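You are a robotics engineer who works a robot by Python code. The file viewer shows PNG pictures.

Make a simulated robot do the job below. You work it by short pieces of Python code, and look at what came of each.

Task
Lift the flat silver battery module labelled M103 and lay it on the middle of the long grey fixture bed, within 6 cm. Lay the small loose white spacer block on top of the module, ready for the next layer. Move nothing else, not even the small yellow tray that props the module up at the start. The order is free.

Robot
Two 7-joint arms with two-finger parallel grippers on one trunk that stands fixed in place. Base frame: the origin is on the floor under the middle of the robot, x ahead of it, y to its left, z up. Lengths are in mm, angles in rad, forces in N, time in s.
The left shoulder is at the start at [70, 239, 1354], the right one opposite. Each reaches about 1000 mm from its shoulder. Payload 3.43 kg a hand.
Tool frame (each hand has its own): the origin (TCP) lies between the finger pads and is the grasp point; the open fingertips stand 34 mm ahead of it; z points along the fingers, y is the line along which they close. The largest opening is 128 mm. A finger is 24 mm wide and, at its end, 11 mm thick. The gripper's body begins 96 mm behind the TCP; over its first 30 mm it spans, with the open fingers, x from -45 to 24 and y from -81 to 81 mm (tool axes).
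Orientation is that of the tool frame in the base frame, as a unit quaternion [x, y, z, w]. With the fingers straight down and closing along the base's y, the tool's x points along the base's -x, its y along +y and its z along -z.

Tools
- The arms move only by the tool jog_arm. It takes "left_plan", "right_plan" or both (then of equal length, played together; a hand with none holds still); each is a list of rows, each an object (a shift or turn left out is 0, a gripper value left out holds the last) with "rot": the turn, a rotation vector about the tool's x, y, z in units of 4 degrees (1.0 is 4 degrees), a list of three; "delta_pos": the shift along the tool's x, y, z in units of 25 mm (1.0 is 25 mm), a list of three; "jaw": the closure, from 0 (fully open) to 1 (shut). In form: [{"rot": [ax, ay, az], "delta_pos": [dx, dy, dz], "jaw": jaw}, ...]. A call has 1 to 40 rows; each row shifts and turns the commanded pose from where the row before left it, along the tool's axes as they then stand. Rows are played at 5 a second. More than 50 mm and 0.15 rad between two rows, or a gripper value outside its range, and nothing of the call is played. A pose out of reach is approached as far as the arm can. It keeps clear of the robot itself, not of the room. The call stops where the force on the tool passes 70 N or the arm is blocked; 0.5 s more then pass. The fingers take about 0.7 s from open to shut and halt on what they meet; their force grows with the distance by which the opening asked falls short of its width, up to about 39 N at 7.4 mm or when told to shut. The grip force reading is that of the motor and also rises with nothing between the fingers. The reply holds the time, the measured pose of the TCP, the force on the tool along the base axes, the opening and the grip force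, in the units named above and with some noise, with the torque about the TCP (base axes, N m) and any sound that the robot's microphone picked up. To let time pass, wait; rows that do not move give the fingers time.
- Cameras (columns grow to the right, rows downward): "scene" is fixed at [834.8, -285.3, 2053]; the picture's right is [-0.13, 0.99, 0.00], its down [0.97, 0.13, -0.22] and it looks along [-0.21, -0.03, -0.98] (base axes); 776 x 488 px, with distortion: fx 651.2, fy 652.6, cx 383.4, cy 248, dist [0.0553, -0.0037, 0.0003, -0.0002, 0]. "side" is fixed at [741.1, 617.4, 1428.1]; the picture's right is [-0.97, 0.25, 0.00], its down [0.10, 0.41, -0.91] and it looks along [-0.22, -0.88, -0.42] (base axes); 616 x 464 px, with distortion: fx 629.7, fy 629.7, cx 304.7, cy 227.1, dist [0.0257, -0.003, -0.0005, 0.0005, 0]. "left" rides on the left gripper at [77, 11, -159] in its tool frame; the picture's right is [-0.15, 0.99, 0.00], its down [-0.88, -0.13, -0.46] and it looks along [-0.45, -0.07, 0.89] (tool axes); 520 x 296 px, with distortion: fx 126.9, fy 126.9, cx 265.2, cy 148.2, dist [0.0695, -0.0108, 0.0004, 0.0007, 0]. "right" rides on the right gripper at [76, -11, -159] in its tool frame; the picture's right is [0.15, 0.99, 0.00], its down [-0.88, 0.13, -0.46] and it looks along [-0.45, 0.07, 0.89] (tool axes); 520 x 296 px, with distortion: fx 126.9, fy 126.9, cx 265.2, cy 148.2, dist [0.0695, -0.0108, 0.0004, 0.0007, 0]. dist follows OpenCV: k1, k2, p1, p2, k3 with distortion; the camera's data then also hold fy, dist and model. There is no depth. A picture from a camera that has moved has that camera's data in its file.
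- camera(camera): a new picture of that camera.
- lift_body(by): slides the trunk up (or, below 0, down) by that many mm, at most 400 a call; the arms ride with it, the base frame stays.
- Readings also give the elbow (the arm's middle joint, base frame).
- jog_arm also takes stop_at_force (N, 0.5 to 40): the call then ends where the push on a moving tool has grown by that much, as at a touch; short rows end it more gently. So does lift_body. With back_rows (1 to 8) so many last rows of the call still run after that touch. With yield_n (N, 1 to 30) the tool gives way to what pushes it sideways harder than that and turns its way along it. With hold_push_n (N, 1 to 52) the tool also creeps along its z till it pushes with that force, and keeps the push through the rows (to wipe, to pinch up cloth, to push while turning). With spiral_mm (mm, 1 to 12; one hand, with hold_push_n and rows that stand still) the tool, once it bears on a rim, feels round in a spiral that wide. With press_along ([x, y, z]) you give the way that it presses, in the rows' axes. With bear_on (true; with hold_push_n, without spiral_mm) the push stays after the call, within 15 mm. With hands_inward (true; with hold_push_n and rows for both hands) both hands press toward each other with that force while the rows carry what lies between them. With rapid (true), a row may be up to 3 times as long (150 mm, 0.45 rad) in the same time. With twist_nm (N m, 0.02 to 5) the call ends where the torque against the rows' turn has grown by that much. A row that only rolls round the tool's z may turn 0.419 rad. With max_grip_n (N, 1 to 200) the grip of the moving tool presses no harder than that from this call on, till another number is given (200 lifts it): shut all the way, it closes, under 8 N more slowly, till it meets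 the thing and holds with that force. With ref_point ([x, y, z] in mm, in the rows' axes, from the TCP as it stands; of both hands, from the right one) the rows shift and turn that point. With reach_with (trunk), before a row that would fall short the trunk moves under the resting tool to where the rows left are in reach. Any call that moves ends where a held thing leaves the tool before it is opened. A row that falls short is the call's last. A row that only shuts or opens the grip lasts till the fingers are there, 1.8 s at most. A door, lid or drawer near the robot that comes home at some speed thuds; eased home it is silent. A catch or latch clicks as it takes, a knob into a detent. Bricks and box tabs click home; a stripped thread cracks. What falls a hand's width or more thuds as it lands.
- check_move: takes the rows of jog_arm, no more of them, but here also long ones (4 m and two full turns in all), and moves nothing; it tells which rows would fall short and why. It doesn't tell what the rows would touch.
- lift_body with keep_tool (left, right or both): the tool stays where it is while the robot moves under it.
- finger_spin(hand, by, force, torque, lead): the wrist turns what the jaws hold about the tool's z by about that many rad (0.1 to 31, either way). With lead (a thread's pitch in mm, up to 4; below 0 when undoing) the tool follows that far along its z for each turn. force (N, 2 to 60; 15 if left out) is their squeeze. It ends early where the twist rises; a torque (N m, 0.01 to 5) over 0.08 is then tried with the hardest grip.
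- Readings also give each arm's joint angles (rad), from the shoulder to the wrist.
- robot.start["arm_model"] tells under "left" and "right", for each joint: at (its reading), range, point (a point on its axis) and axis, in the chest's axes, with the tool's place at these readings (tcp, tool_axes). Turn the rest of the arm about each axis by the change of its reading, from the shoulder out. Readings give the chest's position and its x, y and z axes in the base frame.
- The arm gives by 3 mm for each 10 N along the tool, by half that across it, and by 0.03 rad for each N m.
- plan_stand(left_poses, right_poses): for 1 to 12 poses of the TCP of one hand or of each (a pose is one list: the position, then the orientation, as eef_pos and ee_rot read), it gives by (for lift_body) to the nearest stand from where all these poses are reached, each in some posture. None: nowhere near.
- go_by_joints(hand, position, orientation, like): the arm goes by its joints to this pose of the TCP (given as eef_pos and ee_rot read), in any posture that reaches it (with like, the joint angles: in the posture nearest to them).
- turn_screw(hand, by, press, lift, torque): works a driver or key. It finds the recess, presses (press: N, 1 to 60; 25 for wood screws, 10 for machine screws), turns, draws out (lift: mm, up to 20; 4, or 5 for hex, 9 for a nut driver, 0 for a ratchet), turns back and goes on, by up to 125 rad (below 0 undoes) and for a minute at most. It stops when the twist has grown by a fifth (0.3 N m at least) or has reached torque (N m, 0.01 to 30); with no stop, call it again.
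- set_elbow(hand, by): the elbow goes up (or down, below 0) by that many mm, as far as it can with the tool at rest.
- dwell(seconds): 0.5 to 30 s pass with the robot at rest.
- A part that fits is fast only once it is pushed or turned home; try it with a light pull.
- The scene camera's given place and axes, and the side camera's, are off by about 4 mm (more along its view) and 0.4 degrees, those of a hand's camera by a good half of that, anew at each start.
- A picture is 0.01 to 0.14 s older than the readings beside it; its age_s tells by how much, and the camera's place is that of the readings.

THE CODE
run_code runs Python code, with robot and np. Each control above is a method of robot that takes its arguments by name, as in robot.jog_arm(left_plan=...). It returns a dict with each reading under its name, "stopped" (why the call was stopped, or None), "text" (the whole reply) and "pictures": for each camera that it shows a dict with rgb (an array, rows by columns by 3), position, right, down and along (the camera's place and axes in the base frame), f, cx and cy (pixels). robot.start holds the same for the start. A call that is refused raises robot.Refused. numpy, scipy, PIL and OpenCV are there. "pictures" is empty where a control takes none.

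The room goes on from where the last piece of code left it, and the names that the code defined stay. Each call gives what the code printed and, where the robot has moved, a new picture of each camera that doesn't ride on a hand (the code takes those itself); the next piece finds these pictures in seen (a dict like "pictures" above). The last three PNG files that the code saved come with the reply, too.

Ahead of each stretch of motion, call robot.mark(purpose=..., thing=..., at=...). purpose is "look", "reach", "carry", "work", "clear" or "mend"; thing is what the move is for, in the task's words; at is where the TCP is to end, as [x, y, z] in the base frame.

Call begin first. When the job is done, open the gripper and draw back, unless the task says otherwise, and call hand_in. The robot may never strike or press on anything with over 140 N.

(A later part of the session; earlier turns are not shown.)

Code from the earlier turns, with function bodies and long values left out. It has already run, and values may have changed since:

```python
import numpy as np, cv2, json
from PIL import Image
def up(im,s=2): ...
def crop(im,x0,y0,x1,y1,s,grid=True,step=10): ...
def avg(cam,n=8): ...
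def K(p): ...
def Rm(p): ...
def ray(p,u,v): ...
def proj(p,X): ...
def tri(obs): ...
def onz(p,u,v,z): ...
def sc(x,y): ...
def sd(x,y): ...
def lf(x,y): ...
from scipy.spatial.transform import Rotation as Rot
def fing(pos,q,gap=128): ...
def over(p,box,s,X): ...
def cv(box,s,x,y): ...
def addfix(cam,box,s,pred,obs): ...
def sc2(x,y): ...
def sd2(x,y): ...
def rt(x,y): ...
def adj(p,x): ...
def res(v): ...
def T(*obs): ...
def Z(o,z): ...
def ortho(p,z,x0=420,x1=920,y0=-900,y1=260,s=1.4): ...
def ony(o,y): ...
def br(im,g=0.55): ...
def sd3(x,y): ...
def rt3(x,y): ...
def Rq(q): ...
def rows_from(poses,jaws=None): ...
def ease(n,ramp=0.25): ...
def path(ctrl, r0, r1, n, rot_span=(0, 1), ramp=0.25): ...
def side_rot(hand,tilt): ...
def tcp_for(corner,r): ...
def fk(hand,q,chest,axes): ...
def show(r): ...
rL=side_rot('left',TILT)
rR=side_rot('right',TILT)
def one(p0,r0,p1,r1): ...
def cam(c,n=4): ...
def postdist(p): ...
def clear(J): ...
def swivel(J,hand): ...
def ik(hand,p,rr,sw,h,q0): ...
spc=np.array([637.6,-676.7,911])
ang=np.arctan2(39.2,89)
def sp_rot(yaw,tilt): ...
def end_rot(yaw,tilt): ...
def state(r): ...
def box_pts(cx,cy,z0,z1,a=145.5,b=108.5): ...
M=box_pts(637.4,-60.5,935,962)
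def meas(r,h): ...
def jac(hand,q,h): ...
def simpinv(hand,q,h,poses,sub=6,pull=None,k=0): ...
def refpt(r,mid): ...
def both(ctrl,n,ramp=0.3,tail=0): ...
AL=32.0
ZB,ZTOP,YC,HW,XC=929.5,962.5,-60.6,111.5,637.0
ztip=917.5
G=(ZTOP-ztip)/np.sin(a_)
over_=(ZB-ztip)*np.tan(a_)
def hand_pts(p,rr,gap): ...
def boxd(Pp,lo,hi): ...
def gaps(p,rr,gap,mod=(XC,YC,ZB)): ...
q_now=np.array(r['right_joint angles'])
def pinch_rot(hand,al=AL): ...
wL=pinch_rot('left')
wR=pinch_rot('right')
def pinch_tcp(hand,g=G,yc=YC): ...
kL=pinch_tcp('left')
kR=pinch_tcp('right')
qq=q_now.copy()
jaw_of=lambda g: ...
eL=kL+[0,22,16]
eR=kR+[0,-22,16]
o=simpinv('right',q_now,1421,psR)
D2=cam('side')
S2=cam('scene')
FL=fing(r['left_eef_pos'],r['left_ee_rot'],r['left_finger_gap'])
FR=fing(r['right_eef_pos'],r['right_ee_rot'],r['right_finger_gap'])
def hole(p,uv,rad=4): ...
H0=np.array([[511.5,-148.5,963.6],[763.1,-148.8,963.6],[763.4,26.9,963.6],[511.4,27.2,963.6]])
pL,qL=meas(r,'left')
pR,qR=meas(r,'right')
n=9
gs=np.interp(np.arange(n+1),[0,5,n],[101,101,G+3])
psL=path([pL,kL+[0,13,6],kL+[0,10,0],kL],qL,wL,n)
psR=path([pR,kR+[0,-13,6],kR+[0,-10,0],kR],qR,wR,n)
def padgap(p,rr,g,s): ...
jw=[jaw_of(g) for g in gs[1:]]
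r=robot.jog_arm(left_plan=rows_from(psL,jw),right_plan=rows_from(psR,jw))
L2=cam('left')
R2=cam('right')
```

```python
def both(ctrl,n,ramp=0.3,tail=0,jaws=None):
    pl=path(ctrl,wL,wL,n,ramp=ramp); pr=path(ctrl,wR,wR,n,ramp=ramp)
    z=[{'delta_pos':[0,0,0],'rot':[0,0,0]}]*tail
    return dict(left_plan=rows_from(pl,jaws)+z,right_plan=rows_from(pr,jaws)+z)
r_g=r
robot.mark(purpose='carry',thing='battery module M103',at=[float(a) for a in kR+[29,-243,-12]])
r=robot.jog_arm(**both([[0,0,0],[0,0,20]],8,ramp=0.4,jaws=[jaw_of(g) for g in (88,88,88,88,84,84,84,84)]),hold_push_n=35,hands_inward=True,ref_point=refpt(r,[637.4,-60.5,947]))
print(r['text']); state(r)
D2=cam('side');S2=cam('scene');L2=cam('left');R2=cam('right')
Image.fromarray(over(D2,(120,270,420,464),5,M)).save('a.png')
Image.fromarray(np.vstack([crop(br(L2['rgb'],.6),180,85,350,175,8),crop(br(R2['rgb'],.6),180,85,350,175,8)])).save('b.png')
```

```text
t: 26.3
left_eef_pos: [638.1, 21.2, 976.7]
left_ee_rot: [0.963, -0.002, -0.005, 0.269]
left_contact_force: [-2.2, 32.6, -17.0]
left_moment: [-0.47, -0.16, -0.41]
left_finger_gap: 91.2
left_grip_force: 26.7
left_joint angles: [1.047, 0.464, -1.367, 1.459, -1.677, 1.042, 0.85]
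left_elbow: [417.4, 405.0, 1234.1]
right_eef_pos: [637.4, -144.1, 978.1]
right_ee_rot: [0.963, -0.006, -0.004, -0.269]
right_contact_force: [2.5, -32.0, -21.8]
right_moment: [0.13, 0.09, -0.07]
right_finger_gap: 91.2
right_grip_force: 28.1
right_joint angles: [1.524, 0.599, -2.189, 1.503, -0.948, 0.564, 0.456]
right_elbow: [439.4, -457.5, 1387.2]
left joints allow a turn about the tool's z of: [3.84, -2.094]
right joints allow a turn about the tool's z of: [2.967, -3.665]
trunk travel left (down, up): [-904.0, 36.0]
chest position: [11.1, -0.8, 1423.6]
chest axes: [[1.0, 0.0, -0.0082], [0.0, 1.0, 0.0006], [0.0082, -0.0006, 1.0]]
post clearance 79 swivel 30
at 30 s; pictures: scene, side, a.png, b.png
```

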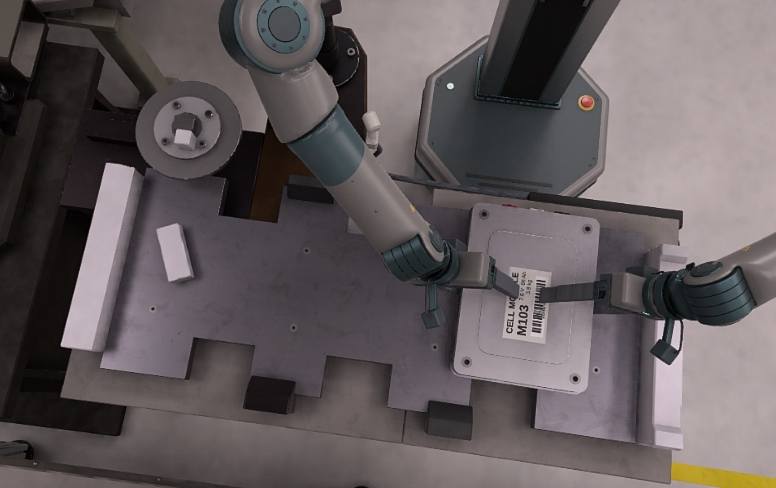

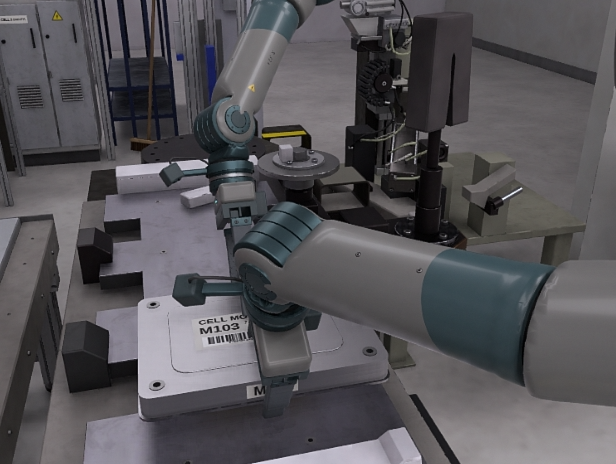

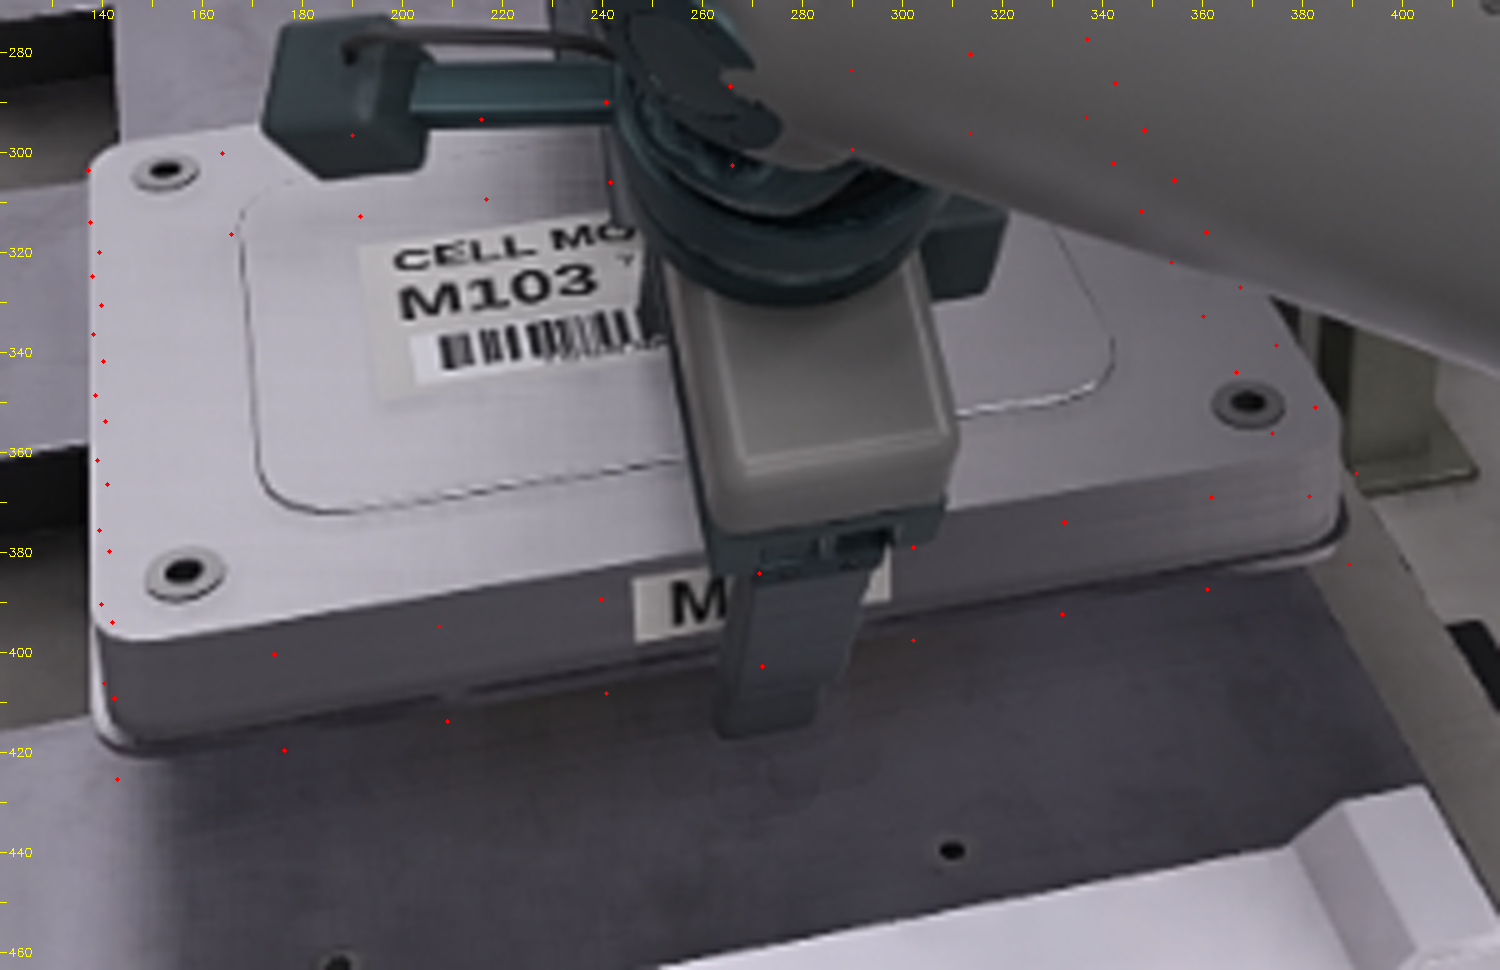

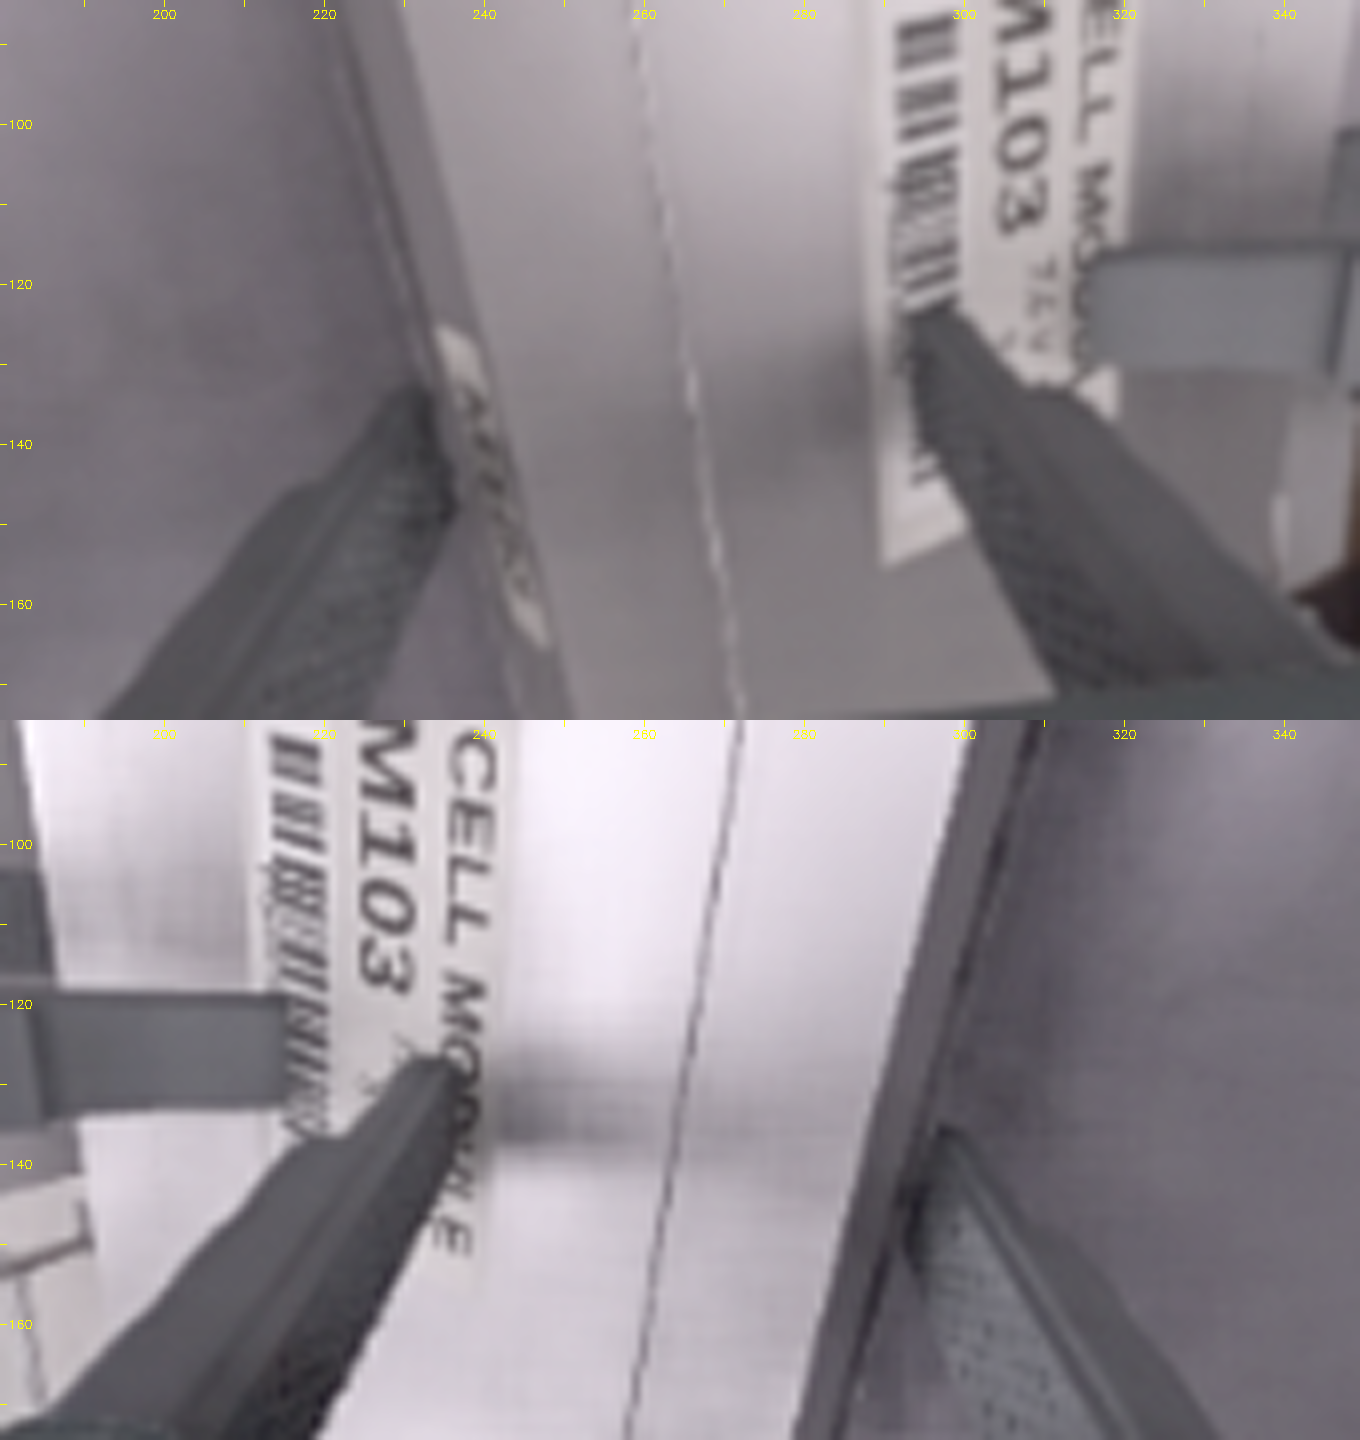

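```python
D3=cam('side',2);S3=cam('scene',2)
def holes3(Sx,Dx,off):
    o=[]
    for X in H0[1:]+off:
        o.append(tri([(Sx,*hole(Sx,proj(Sx,X)[0])),(Dx,*hole(Dx,proj(Dx,X)[0],5))]))
    return o
print(holes3(S2,D2,[0,0,8])); print(holes3(S3,D3,[0,0,8]))
d=robot.dwell(seconds=0.5); print(d['text'])
```

```text
[(array([ 761.9, -150.5,  968.7]), [0.2, 0.2]), (array([764.3,  25.4, 969.7]), [0.2, 0.2]), (array([512.6,  28.5, 972. ]), [0.2, 0.2])]
[(array([ 762. , -150.5,  968.1]), [0.1, 0.1]), (array([764.3,  25.5, 969.3]), [0.1, 0.1]), (array([512.5,  28.7, 971.3]), [0.1, 0.1])]
t: 33.3
left_eef_pos: [638.2, 21.4, 976.4]
left_ee_rot: [0.963, -0.002, -0.005, 0.269]
left_contact_force: [-3.0, 31.0, -16.7]
left_mean force: [-2.42, 31.34, -16.85]
left_moment: [-0.43, -0.17, -0.36]
left_finger_gap: 91.2
left_grip_force: 26.6
left_joint angles: [1.045, 0.464, -1.367, 1.459, -1.677, 1.042, 0.85]
left_elbow: [417.4, 405.0, 1234.1]
right_eef_pos: [637.4, -143.9, 977.7]
right_ee_rot: [0.963, -0.006, -0.004, -0.269]
right_contact_force: [2.5, -31.4, -20.5]
right_mean force: [2.63, -31.69, -21.06]
right_moment: [0.11, 0.16, -0.05]
right_finger_gap: 91.2
right_grip_force: 27.2
right_joint angles: [1.522, 0.599, -2.189, 1.503, -0.948, 0.562, 0.456]
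right_elbow: [438.8, -461.0, 1385.7]
trunk travel left (down, up): [-904.0, 36.0]
chest position: [11.1, -0.9, 1423.6]
chest axes: [[1.0, 0.0, -0.0082], [0.0, 1.0, 0.0007], [0.0082, -0.0007, 1.0]]
at 34 s; pictures: scene, side
```

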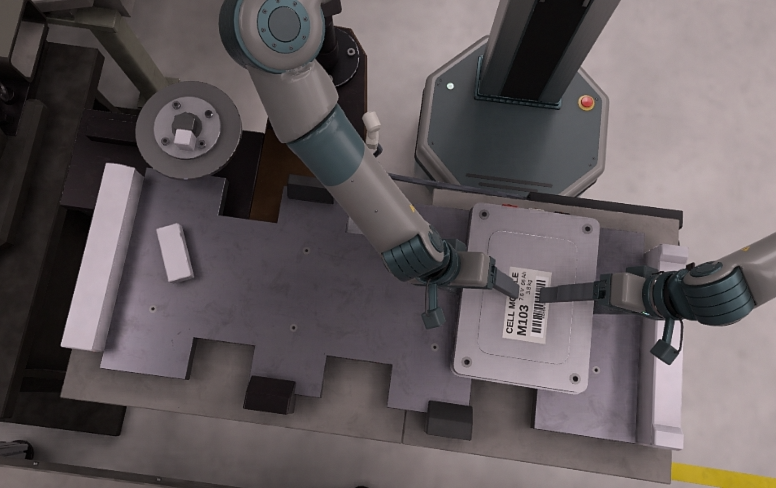

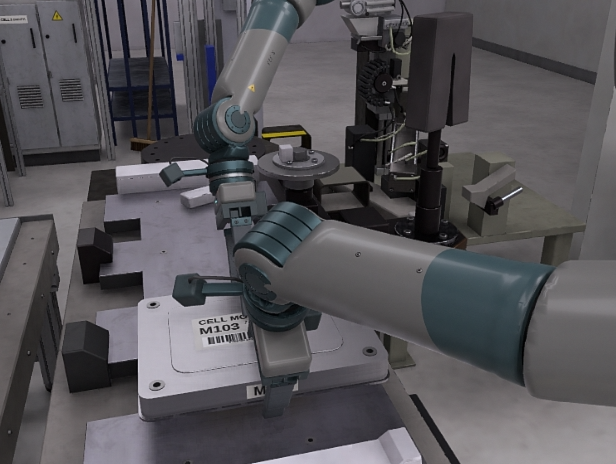

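```python
r=robot.lift_body(by=33); show(r); state(r)
ok=r['stopped'] is None and r['left_contact_force'][2]+r['right_contact_force'][2]<-32
if ok:
    mid=(np.array(r['left_eef_pos'])+np.array(r['right_eef_pos']))/2-[0,0,24]
    r=robot.jog_arm(**both([[0,0,0],[28.5,-242,0]],16,ramp=0.35),hold_push_n=35,hands_inward=True,ref_point=refpt(r,mid))
    print(r['text']); state(r)
    D2=cam('side',1);S2=cam('scene',1)
    Image.fromarray(up(S2['rgb'])).save('a.png'); Image.fromarray(up(D2['rgb'])).save('b.png')
```

```text
stopped None
t 36.5
left_eef_pos [636.0, 21.3, 1009.0]
left_ee_rot [0.963, -0.002, -0.004, 0.27]
left_contact_force [-2.5, 32.4, -16.4]
left_moment [-0.02, -0.14, -0.19]
left_finger_gap 91.2
left_elbow [416.4, 399.6, 1261.7]
left_joint angles [1.044, 0.464, -1.363, 1.456, -1.677, 1.042, 0.845]
right_eef_pos [635.5, -144.4, 1008.9]
right_ee_rot [0.963, -0.006, -0.002, -0.27]
right_contact_force [2.5, -33.3, -20.9]
right_moment [-0.35, 0.1, -0.24]
right_finger_gap 90.6
right_elbow [438.0, -457.7, 1417.0]
right_joint angles [1.518, 0.6, -2.182, 1.501, -0.949, 0.567, 0.452]
chest position [9.5, -1.4, 1457.3]
post clearance 107 swivel 29
t: 40.5
left_eef_pos: [666.2, -225.5, 1019.6]
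left_ee_rot: [0.962, -0.001, -0.005, 0.274]
left_contact_force: [0.5, 0.4, -0.2]
left_moment: [-0.02, 0.0, 0.04]
left_finger_gap: 84.4
left_grip_force: 0.1
left_joint angles: [1.117, -0.105, -1.381, 0.885, -1.703, 1.016, 0.846]
left_elbow: [451.4, 163.3, 1274.1]
right_eef_pos: [666.8, -383.7, 1019.4]
right_ee_rot: [0.961, 0.001, 0.001, -0.276]
right_contact_force: [0.3, 0.5, 0.4]
right_moment: [0.01, 0.0, -0.03]
right_finger_gap: 84.4
right_grip_force: 0.1
right_joint angles: [1.381, 0.857, -1.944, 1.101, -0.791, 1.011, -0.112]
right_elbow: [368.1, -544.8, 1388.0]
left joints allow a turn about the tool's z of: [3.84, -2.269]
right joints allow a turn about the tool's z of: [3.316, -2.967]
trunk travel left (down, up): [-937.0, 3.0]
chest position: [7.7, -3.6, 1455.9]
chest axes: [[1.0, 0.0, -0.0048], [0.0, 1.0, 0.0024], [0.0048, -0.0024, 1.0]]
post clearance 62 swivel 24
at 41 s; pictures: scene, side, a.png, b.png
```

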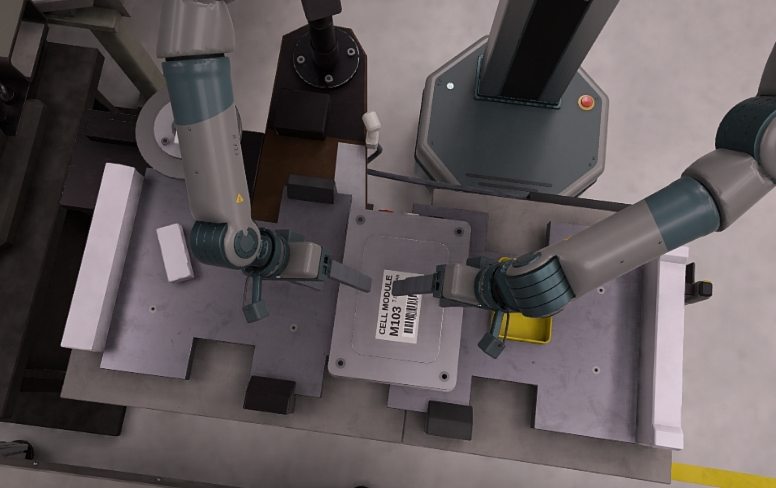

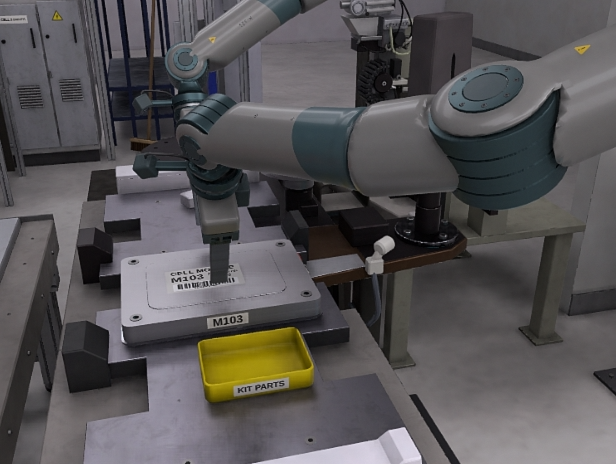

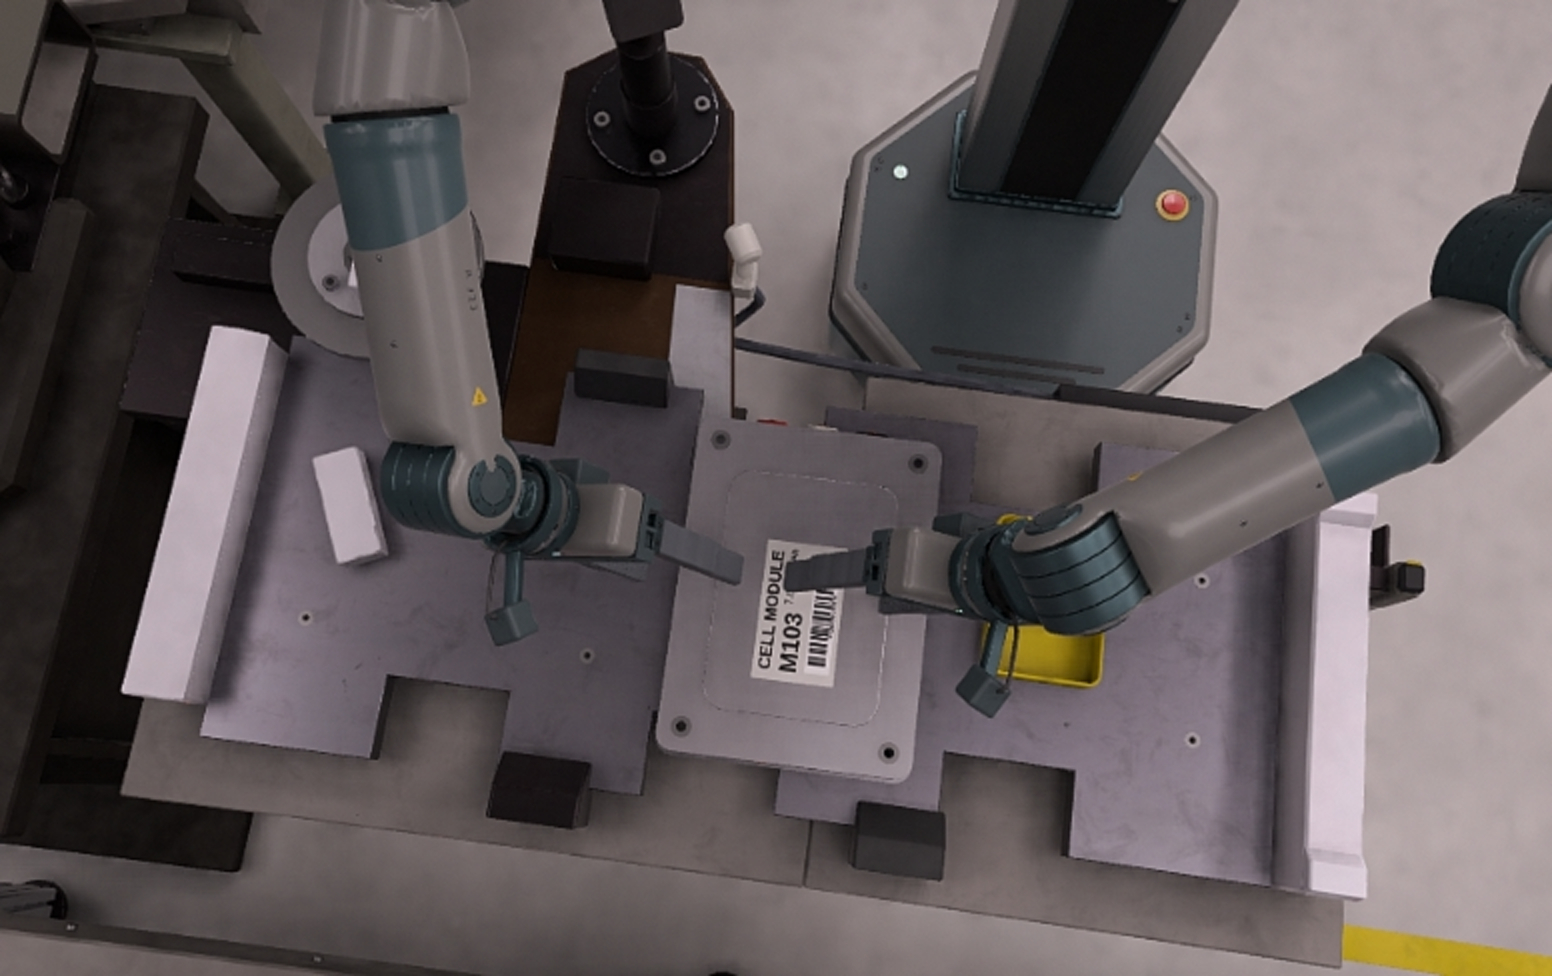

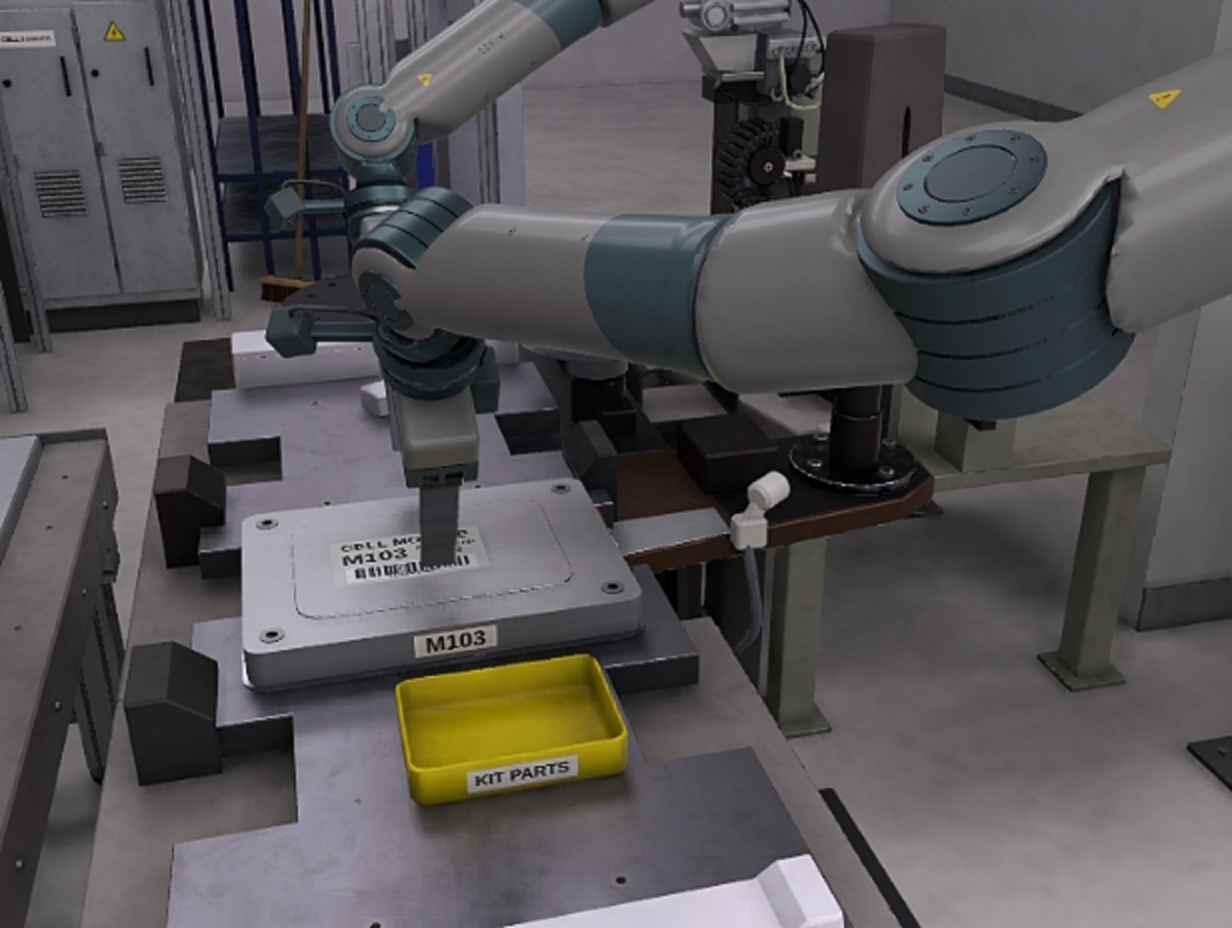

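```python
D2=cam('side');S2=cam('scene');L2=cam('left');R2=cam('right')
su=[(720,439),(681,726),(888,753),(918,463)]; du=[(561,488),(267,524),(272,635),(612,587)]
Hn=[]
for a,b in zip(su,du):
    t=tri([(S2,*hole(S2,np.array(a)/2-.25)),(D2,*hole(D2,np.array(b)/2-.25,3))]); print(t); Hn.append(t[0])
Hn=np.array(Hn); mc=Hn.mean(0); dv=(Hn[1]+Hn[2]-Hn[0]-Hn[3]); print(mc,np.degrees(np.arctan2(dv[1],dv[0])))
print('tray',[onz(D2,u/2,v/2,930) for u,v in [(395,683),(594,654),(628,735),(410,772)]])
im=np.vstack([ortho(S2,899.5),ortho(S2,932)])
Image.fromarray(im).save('a.png')
Image.fromarray(np.vstack([up(L2['rgb']),up(R2['rgb'])])).save('b.png')
Image.fromarray(crop(D2['rgb'],100,220,360,420,5)).save('c.png')
```

```text
(array([ 537.9, -359.5,  932.6]), [0.1, 0.1])
(array([ 789.9, -357.2,  933.1]), [0.1, 0.1])
(array([ 788.2, -181.2,  933.1]), [0.2, 0.2])
(array([ 536.3, -183.5,  933.1]), [0.0, 0.0])
[ 663.075 -270.35   932.975] 0.5230269197474425
tray [array([ 708.5, -103.2,  930. ]), array([ 570.3, -102.7,  930. ]), array([571.1,  -9.2, 930. ]), array([708.9,  -8. , 930. ])]
at 41 s; pictures: a.png, b.png, c.png
```

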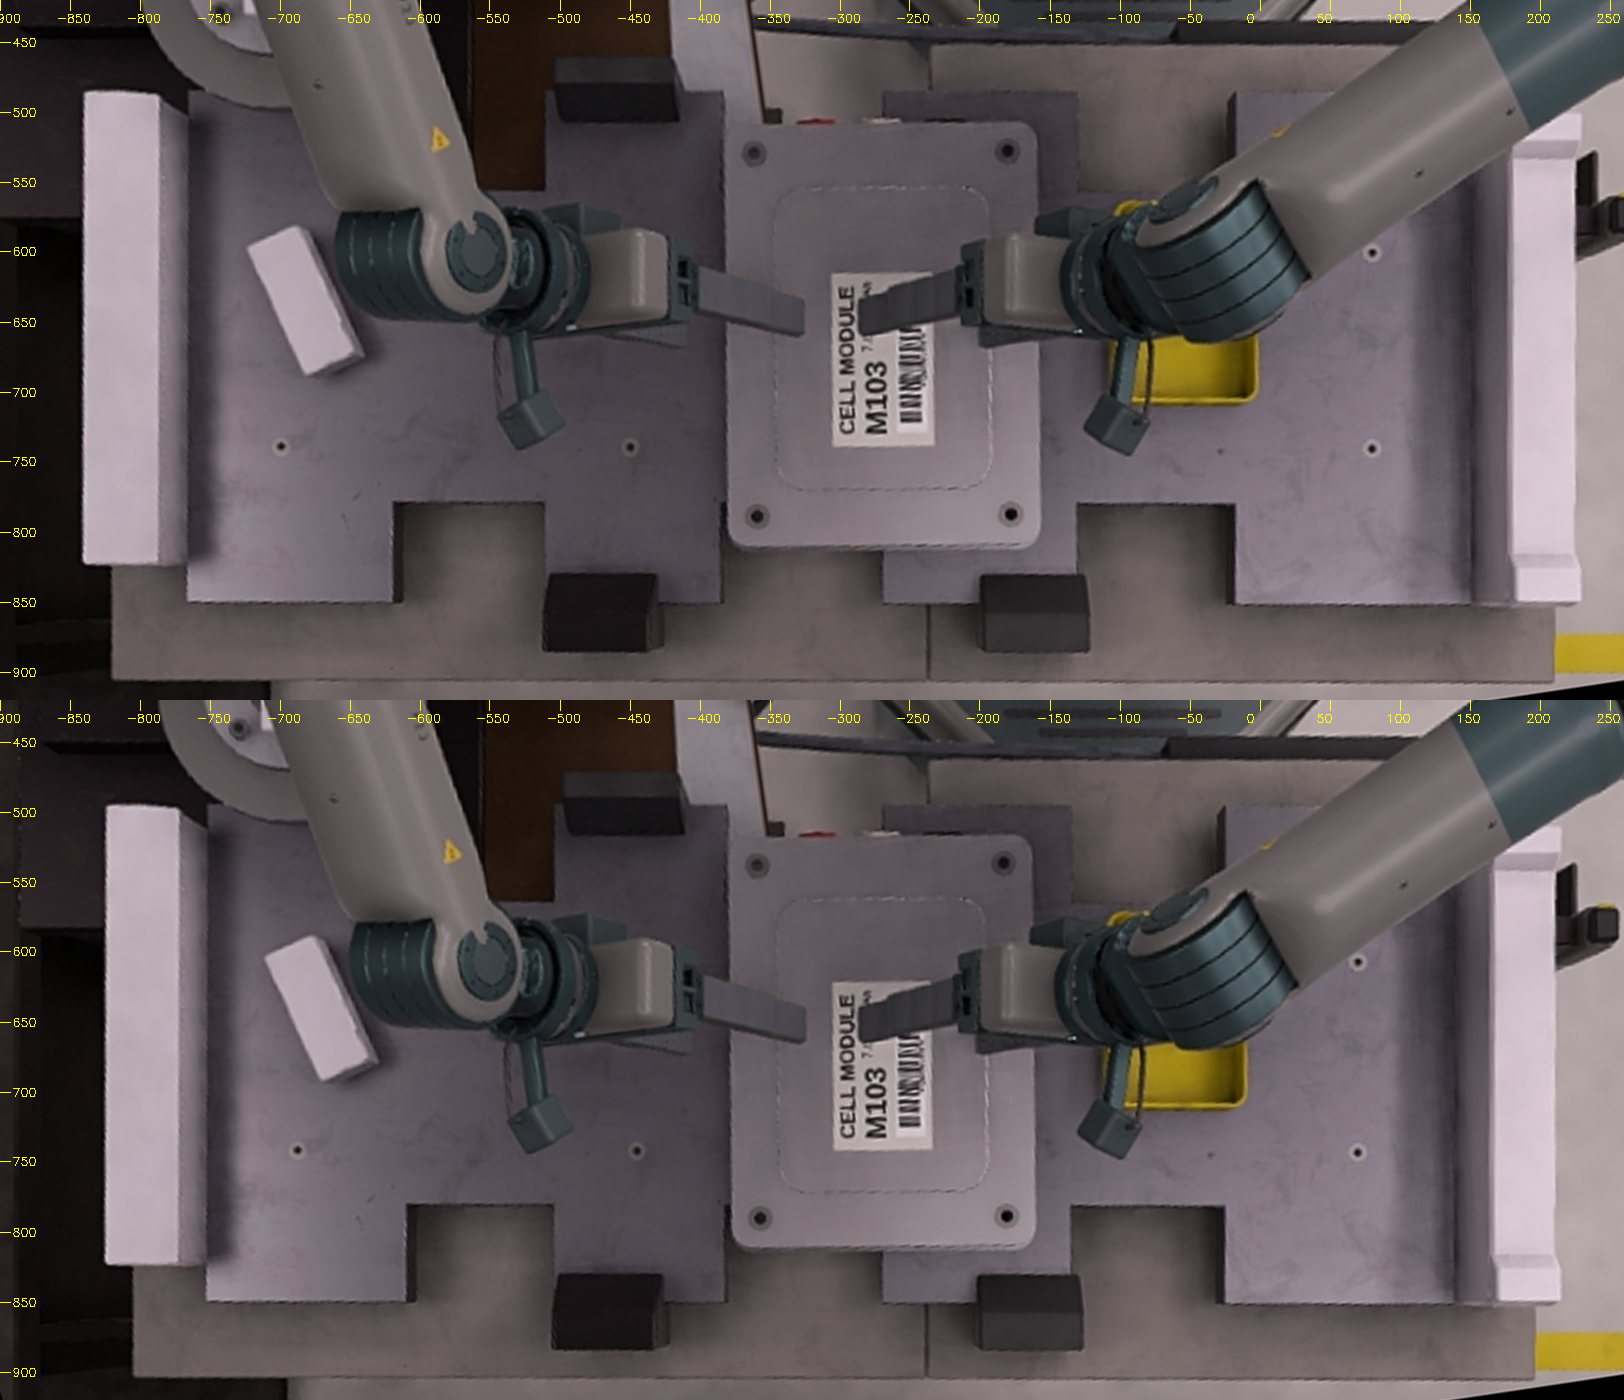

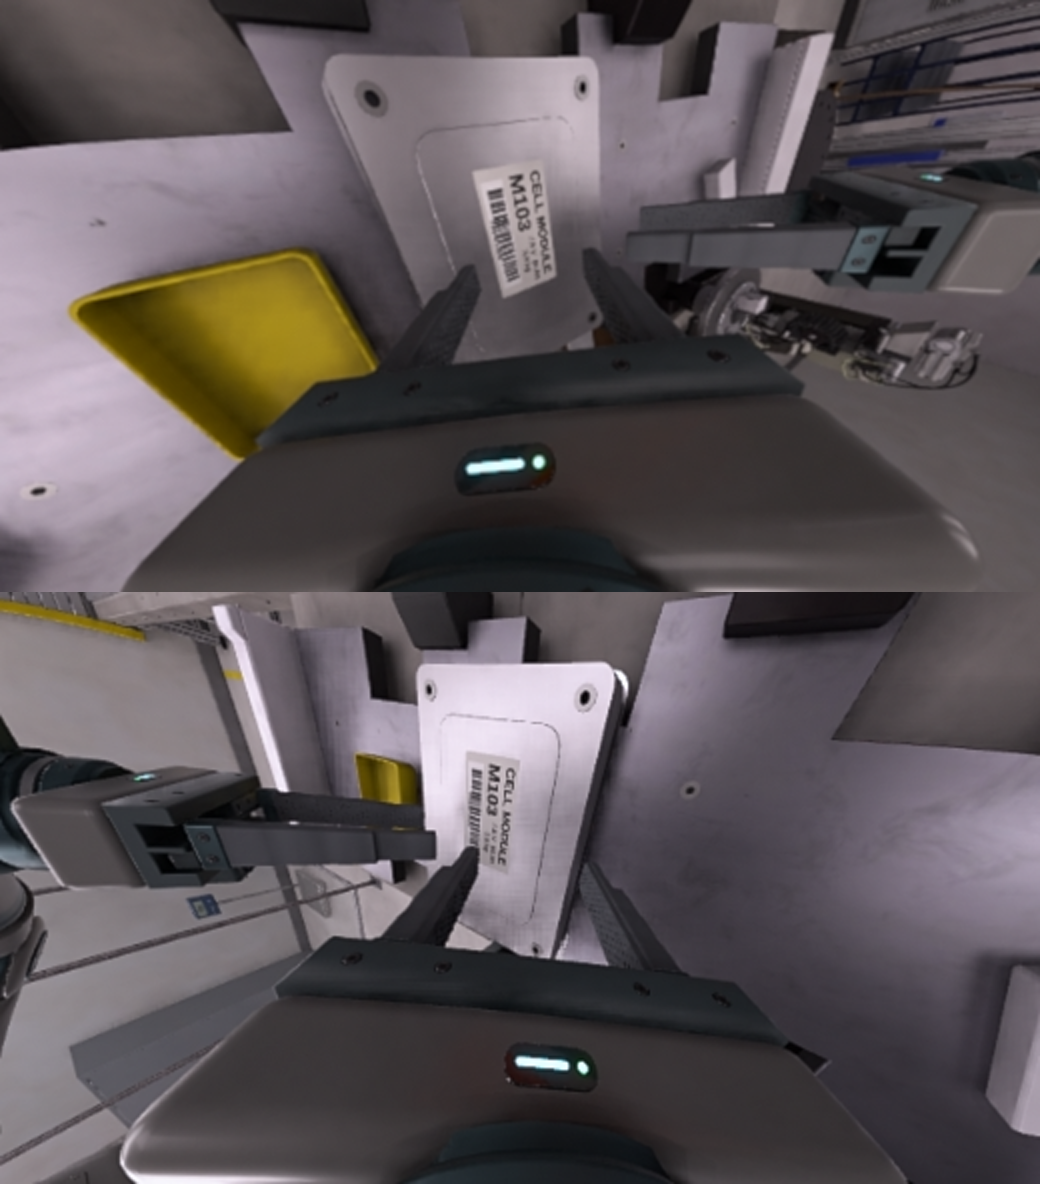

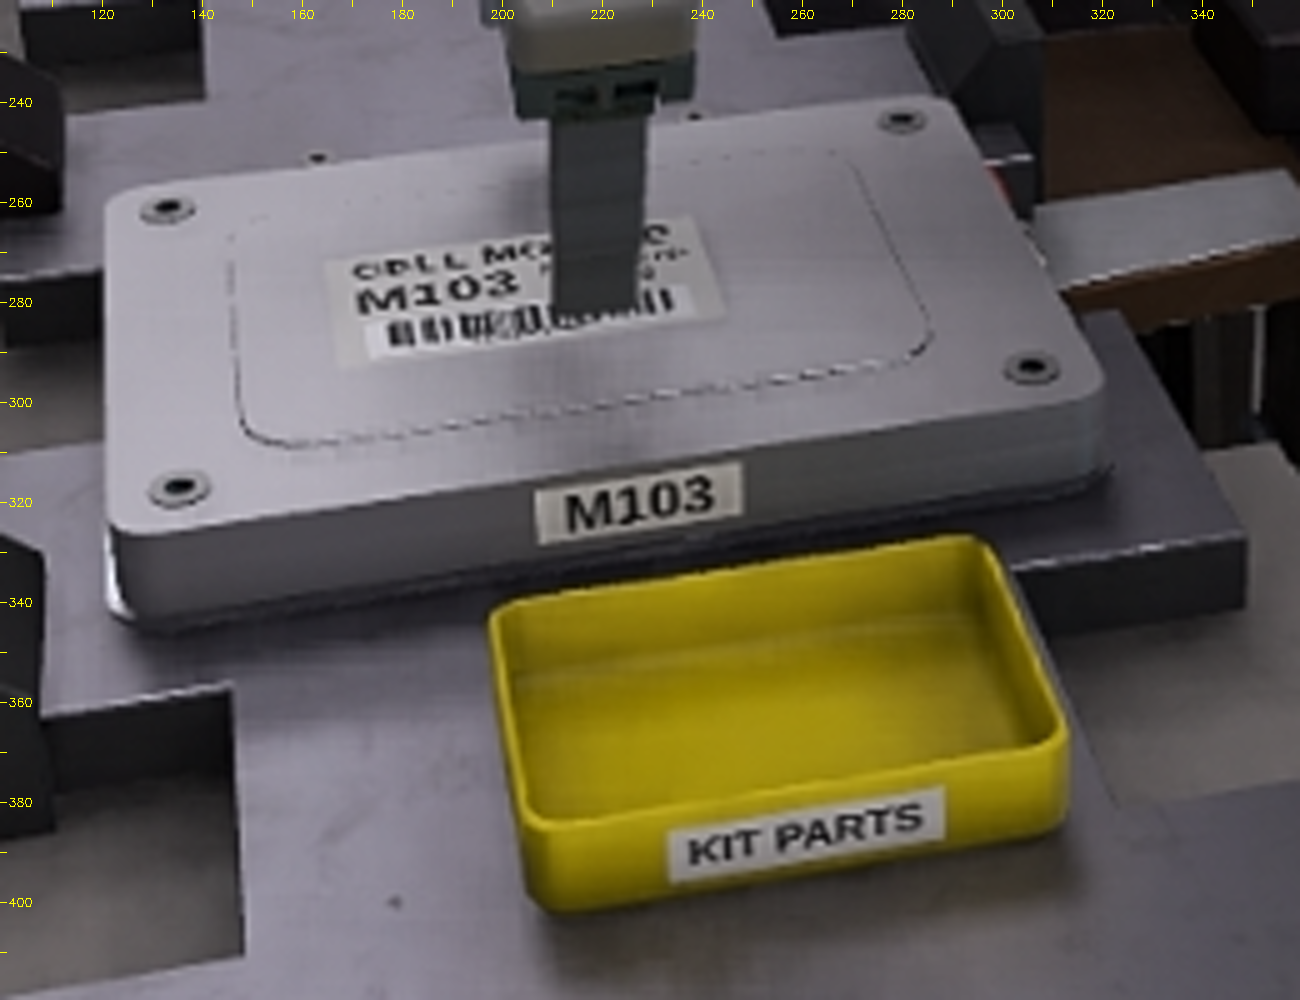

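```python
XM,YM,yawM=663.1,-270.4,np.radians(0.5)
G2=62; zt2=911.5
def side_tcp(hand,out,g=G2):
    s=1 if hand=='left' else -1; w=wL if hand=='left' else wR
    tip=np.array([XM-s*HW*np.sin(yawM),YM+s*(HW+out),zt2]); return tip-w.apply([0,-s*g/2,34])
aL=side_tcp('left',3); aR=side_tcp('right',3); print(aL,aR)
pL,qL=meas(r,'left'); pR,qR=meas(r,'right')
n=11
gs=np.interp(np.arange(n+1),[0,6,n],[84.4,G2,G2])
psL=path([pL,[aL[0],aL[1]+8,pL[2]],aL+[0,10,25],aL],qL,wL,n)
psR=path([pR,aR+[0,-8,25],aR],qR,wR,n)
def gaps2(p,rr,gap,mod):
    Pp=hand_pts(p,rr,gap)
    return (round(boxd(Pp,[mod[0]-152,mod[1]-HW,899],[mod[0]+152,mod[1]+HW,935])),round(Pp[:,2].min()-899.5),round(boxd(Pp,[565,-106,899],[714,-5,931])))
for i in range(n+1): print(i,gaps2(*psL[i],gs[i],(XM,YM)),gaps2(*psR[i],gs[i],(XM,YM)))
hh=r['chest position'][2]
seq=psR+[(aR+d_,wR) for d_ in np.array([[0,20,0],[0,20,22],[4,-18,22],[4,-18,0],[4,-50,0],[4,-50,50]],float)]
o=simpinv('right',r['right_joint angles'],hh,seq,sub=3); print([(int(clear(j)-50),int(swivel(j,'right'))) for q,j in o])
for tilt in (-10,-20,-30):
    rr=end_rot(ang,tilt)
    p=spc+[0,0,-6]-rr.apply([0,0,34])+[0,0,12*np.sin(np.radians(abs(tilt)))]
    pp=path([seq[-1][0],seq[-1][0]+[0,-60,60],p+[0,0,130],p],wR,rr,14,rot_span=(0,.8))
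    o2=simpinv('right',o[-1][0],hh,pp,sub=3); print(tilt,[(int(clear(j)-50),int(swivel(j,'right'))) for q,j in o2],o2[-1][0].round(2))
```

```text
[ 662.12699129 -164.172236    956.76113246] [ 664.07300871 -376.627764    956.76113246]
0 (28, 63, 91) (38, 63, 232)
1 (29, 64, 90) (37, 62, 232)
2 (29, 65, 85) (32, 58, 232)
3 (29, 64, 79) (27, 52, 230)
4 (27, 62, 69) (21, 46, 229)
5 (23, 58, 60) (15, 40, 228)
6 (18, 52, 49) (10, 34, 228)
7 (13, 42, 38) (8, 27, 225)
8 (7, 30, 30) (7, 20, 223)
9 (7, 18, 20) (5, 13, 221)
10 (4, 9, 16) (4, 8, 219)
11 (3, 6, 15) (3, 6, 218)
[(62, 23), (60, 23), (57, 24), (54, 24), (51, 24), (49, 24), (46, 25), (43, 25), (41, 25), (39, 25), (39, 25), (42, 25), (50, 24), (45, 25), (37, 25), (33, 26), (52, 24)]
-10 [(54, 24), (60, 24), (67, 24), (74, 24), (78, 25), (81, 25), (82, 26), (82, 27), (81, 28), (78, 29), (68, 31), (55, 32), (44, 33), (40, 34)] [ 1.29  0.91 -2.03  0.84 -1.4   0.87 -2.02]
-20 [(55, 24), (62, 24), (71, 24), (79, 25), (85, 26), (89, 27), (92, 28), (94, 29), (93, 31), (91, 33), (82, 35), (70, 37), (62, 39), (58, 39)] [ 1.38  0.93 -2.2   1.06 -1.71  0.76 -1.62]
-30 [(56, 24), (64, 24), (75, 25), (84, 26), (90, 28), (96, 29), (100, 31), (103, 33), (103, 35), (99, 38), (91, 41), (79, 43), (70, 44), (67, 45)] [ 1.44  0.91 -2.36  1.2  -2.04  0.76 -1.21]
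at 41 s; pictures: none, as the robot has not moved
```

```python
robot.mark(purpose='mend',thing='battery module M103',at=[float(a) for a in aR])
jw=[jaw_of(g) for g in gs[1:]]
r=robot.jog_arm(left_plan=rows_from(psL,jw),right_plan=rows_from(psR,jw)); print(r['text']); state(r)
for h in('left','right'): print(h,gaps2(*meas(r,h),r[h+'_finger_gap'],(XM,YM)))
L2=cam('left');R2=cam('right')
Image.fromarray(np.vstack([crop(br(L2['rgb'],.6),180,85,350,175,8),crop(br(R2['rgb'],.6),180,85,350,175,8)])).save('a.png')
```

```text
t: 44.0
left_eef_pos: [660.8, -162.7, 958.9]
left_ee_rot: [0.962, 0.001, 0.002, 0.275]
left_contact_force: [-0.2, -0.3, -0.3]
left_moment: [0.0, -0.03, -0.02]
left_finger_gap: 62.2
left_grip_force: 0.0
left_joint angles: [1.028, 0.017, -1.4, 0.962, -1.724, 0.948, 0.796]
left_elbow: [441.0, 215.8, 1239.3]
right_eef_pos: [663.1, -375.8, 959.2]
right_ee_rot: [0.962, 0.002, 0.0, -0.273]
right_contact_force: [0.4, -0.2, -0.3]
right_moment: [-0.01, -0.07, -0.01]
right_finger_gap: 62.5
right_grip_force: 0.1
right_joint angles: [1.258, 0.787, -1.911, 0.983, -0.77, 0.977, -0.192]
right_elbow: [375.8, -522.8, 1349.2]
left joints allow a turn about the tool's z of: [3.665, -2.269]
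right joints allow a turn about the tool's z of: [3.491, -2.967]
trunk travel left (down, up): [-937.0, 3.0]
chest position: [5.9, -2.6, 1456.9]
chest axes: [[1.0, 0.0, -0.0047], [0.0, 1.0, 0.0018], [0.0047, -0.0018, 1.0]]
post clearance 38 swivel 25
left (5, 8, 15)
right (3, 9, 217)
at 44 s; pictures: scene, side, a.png
```

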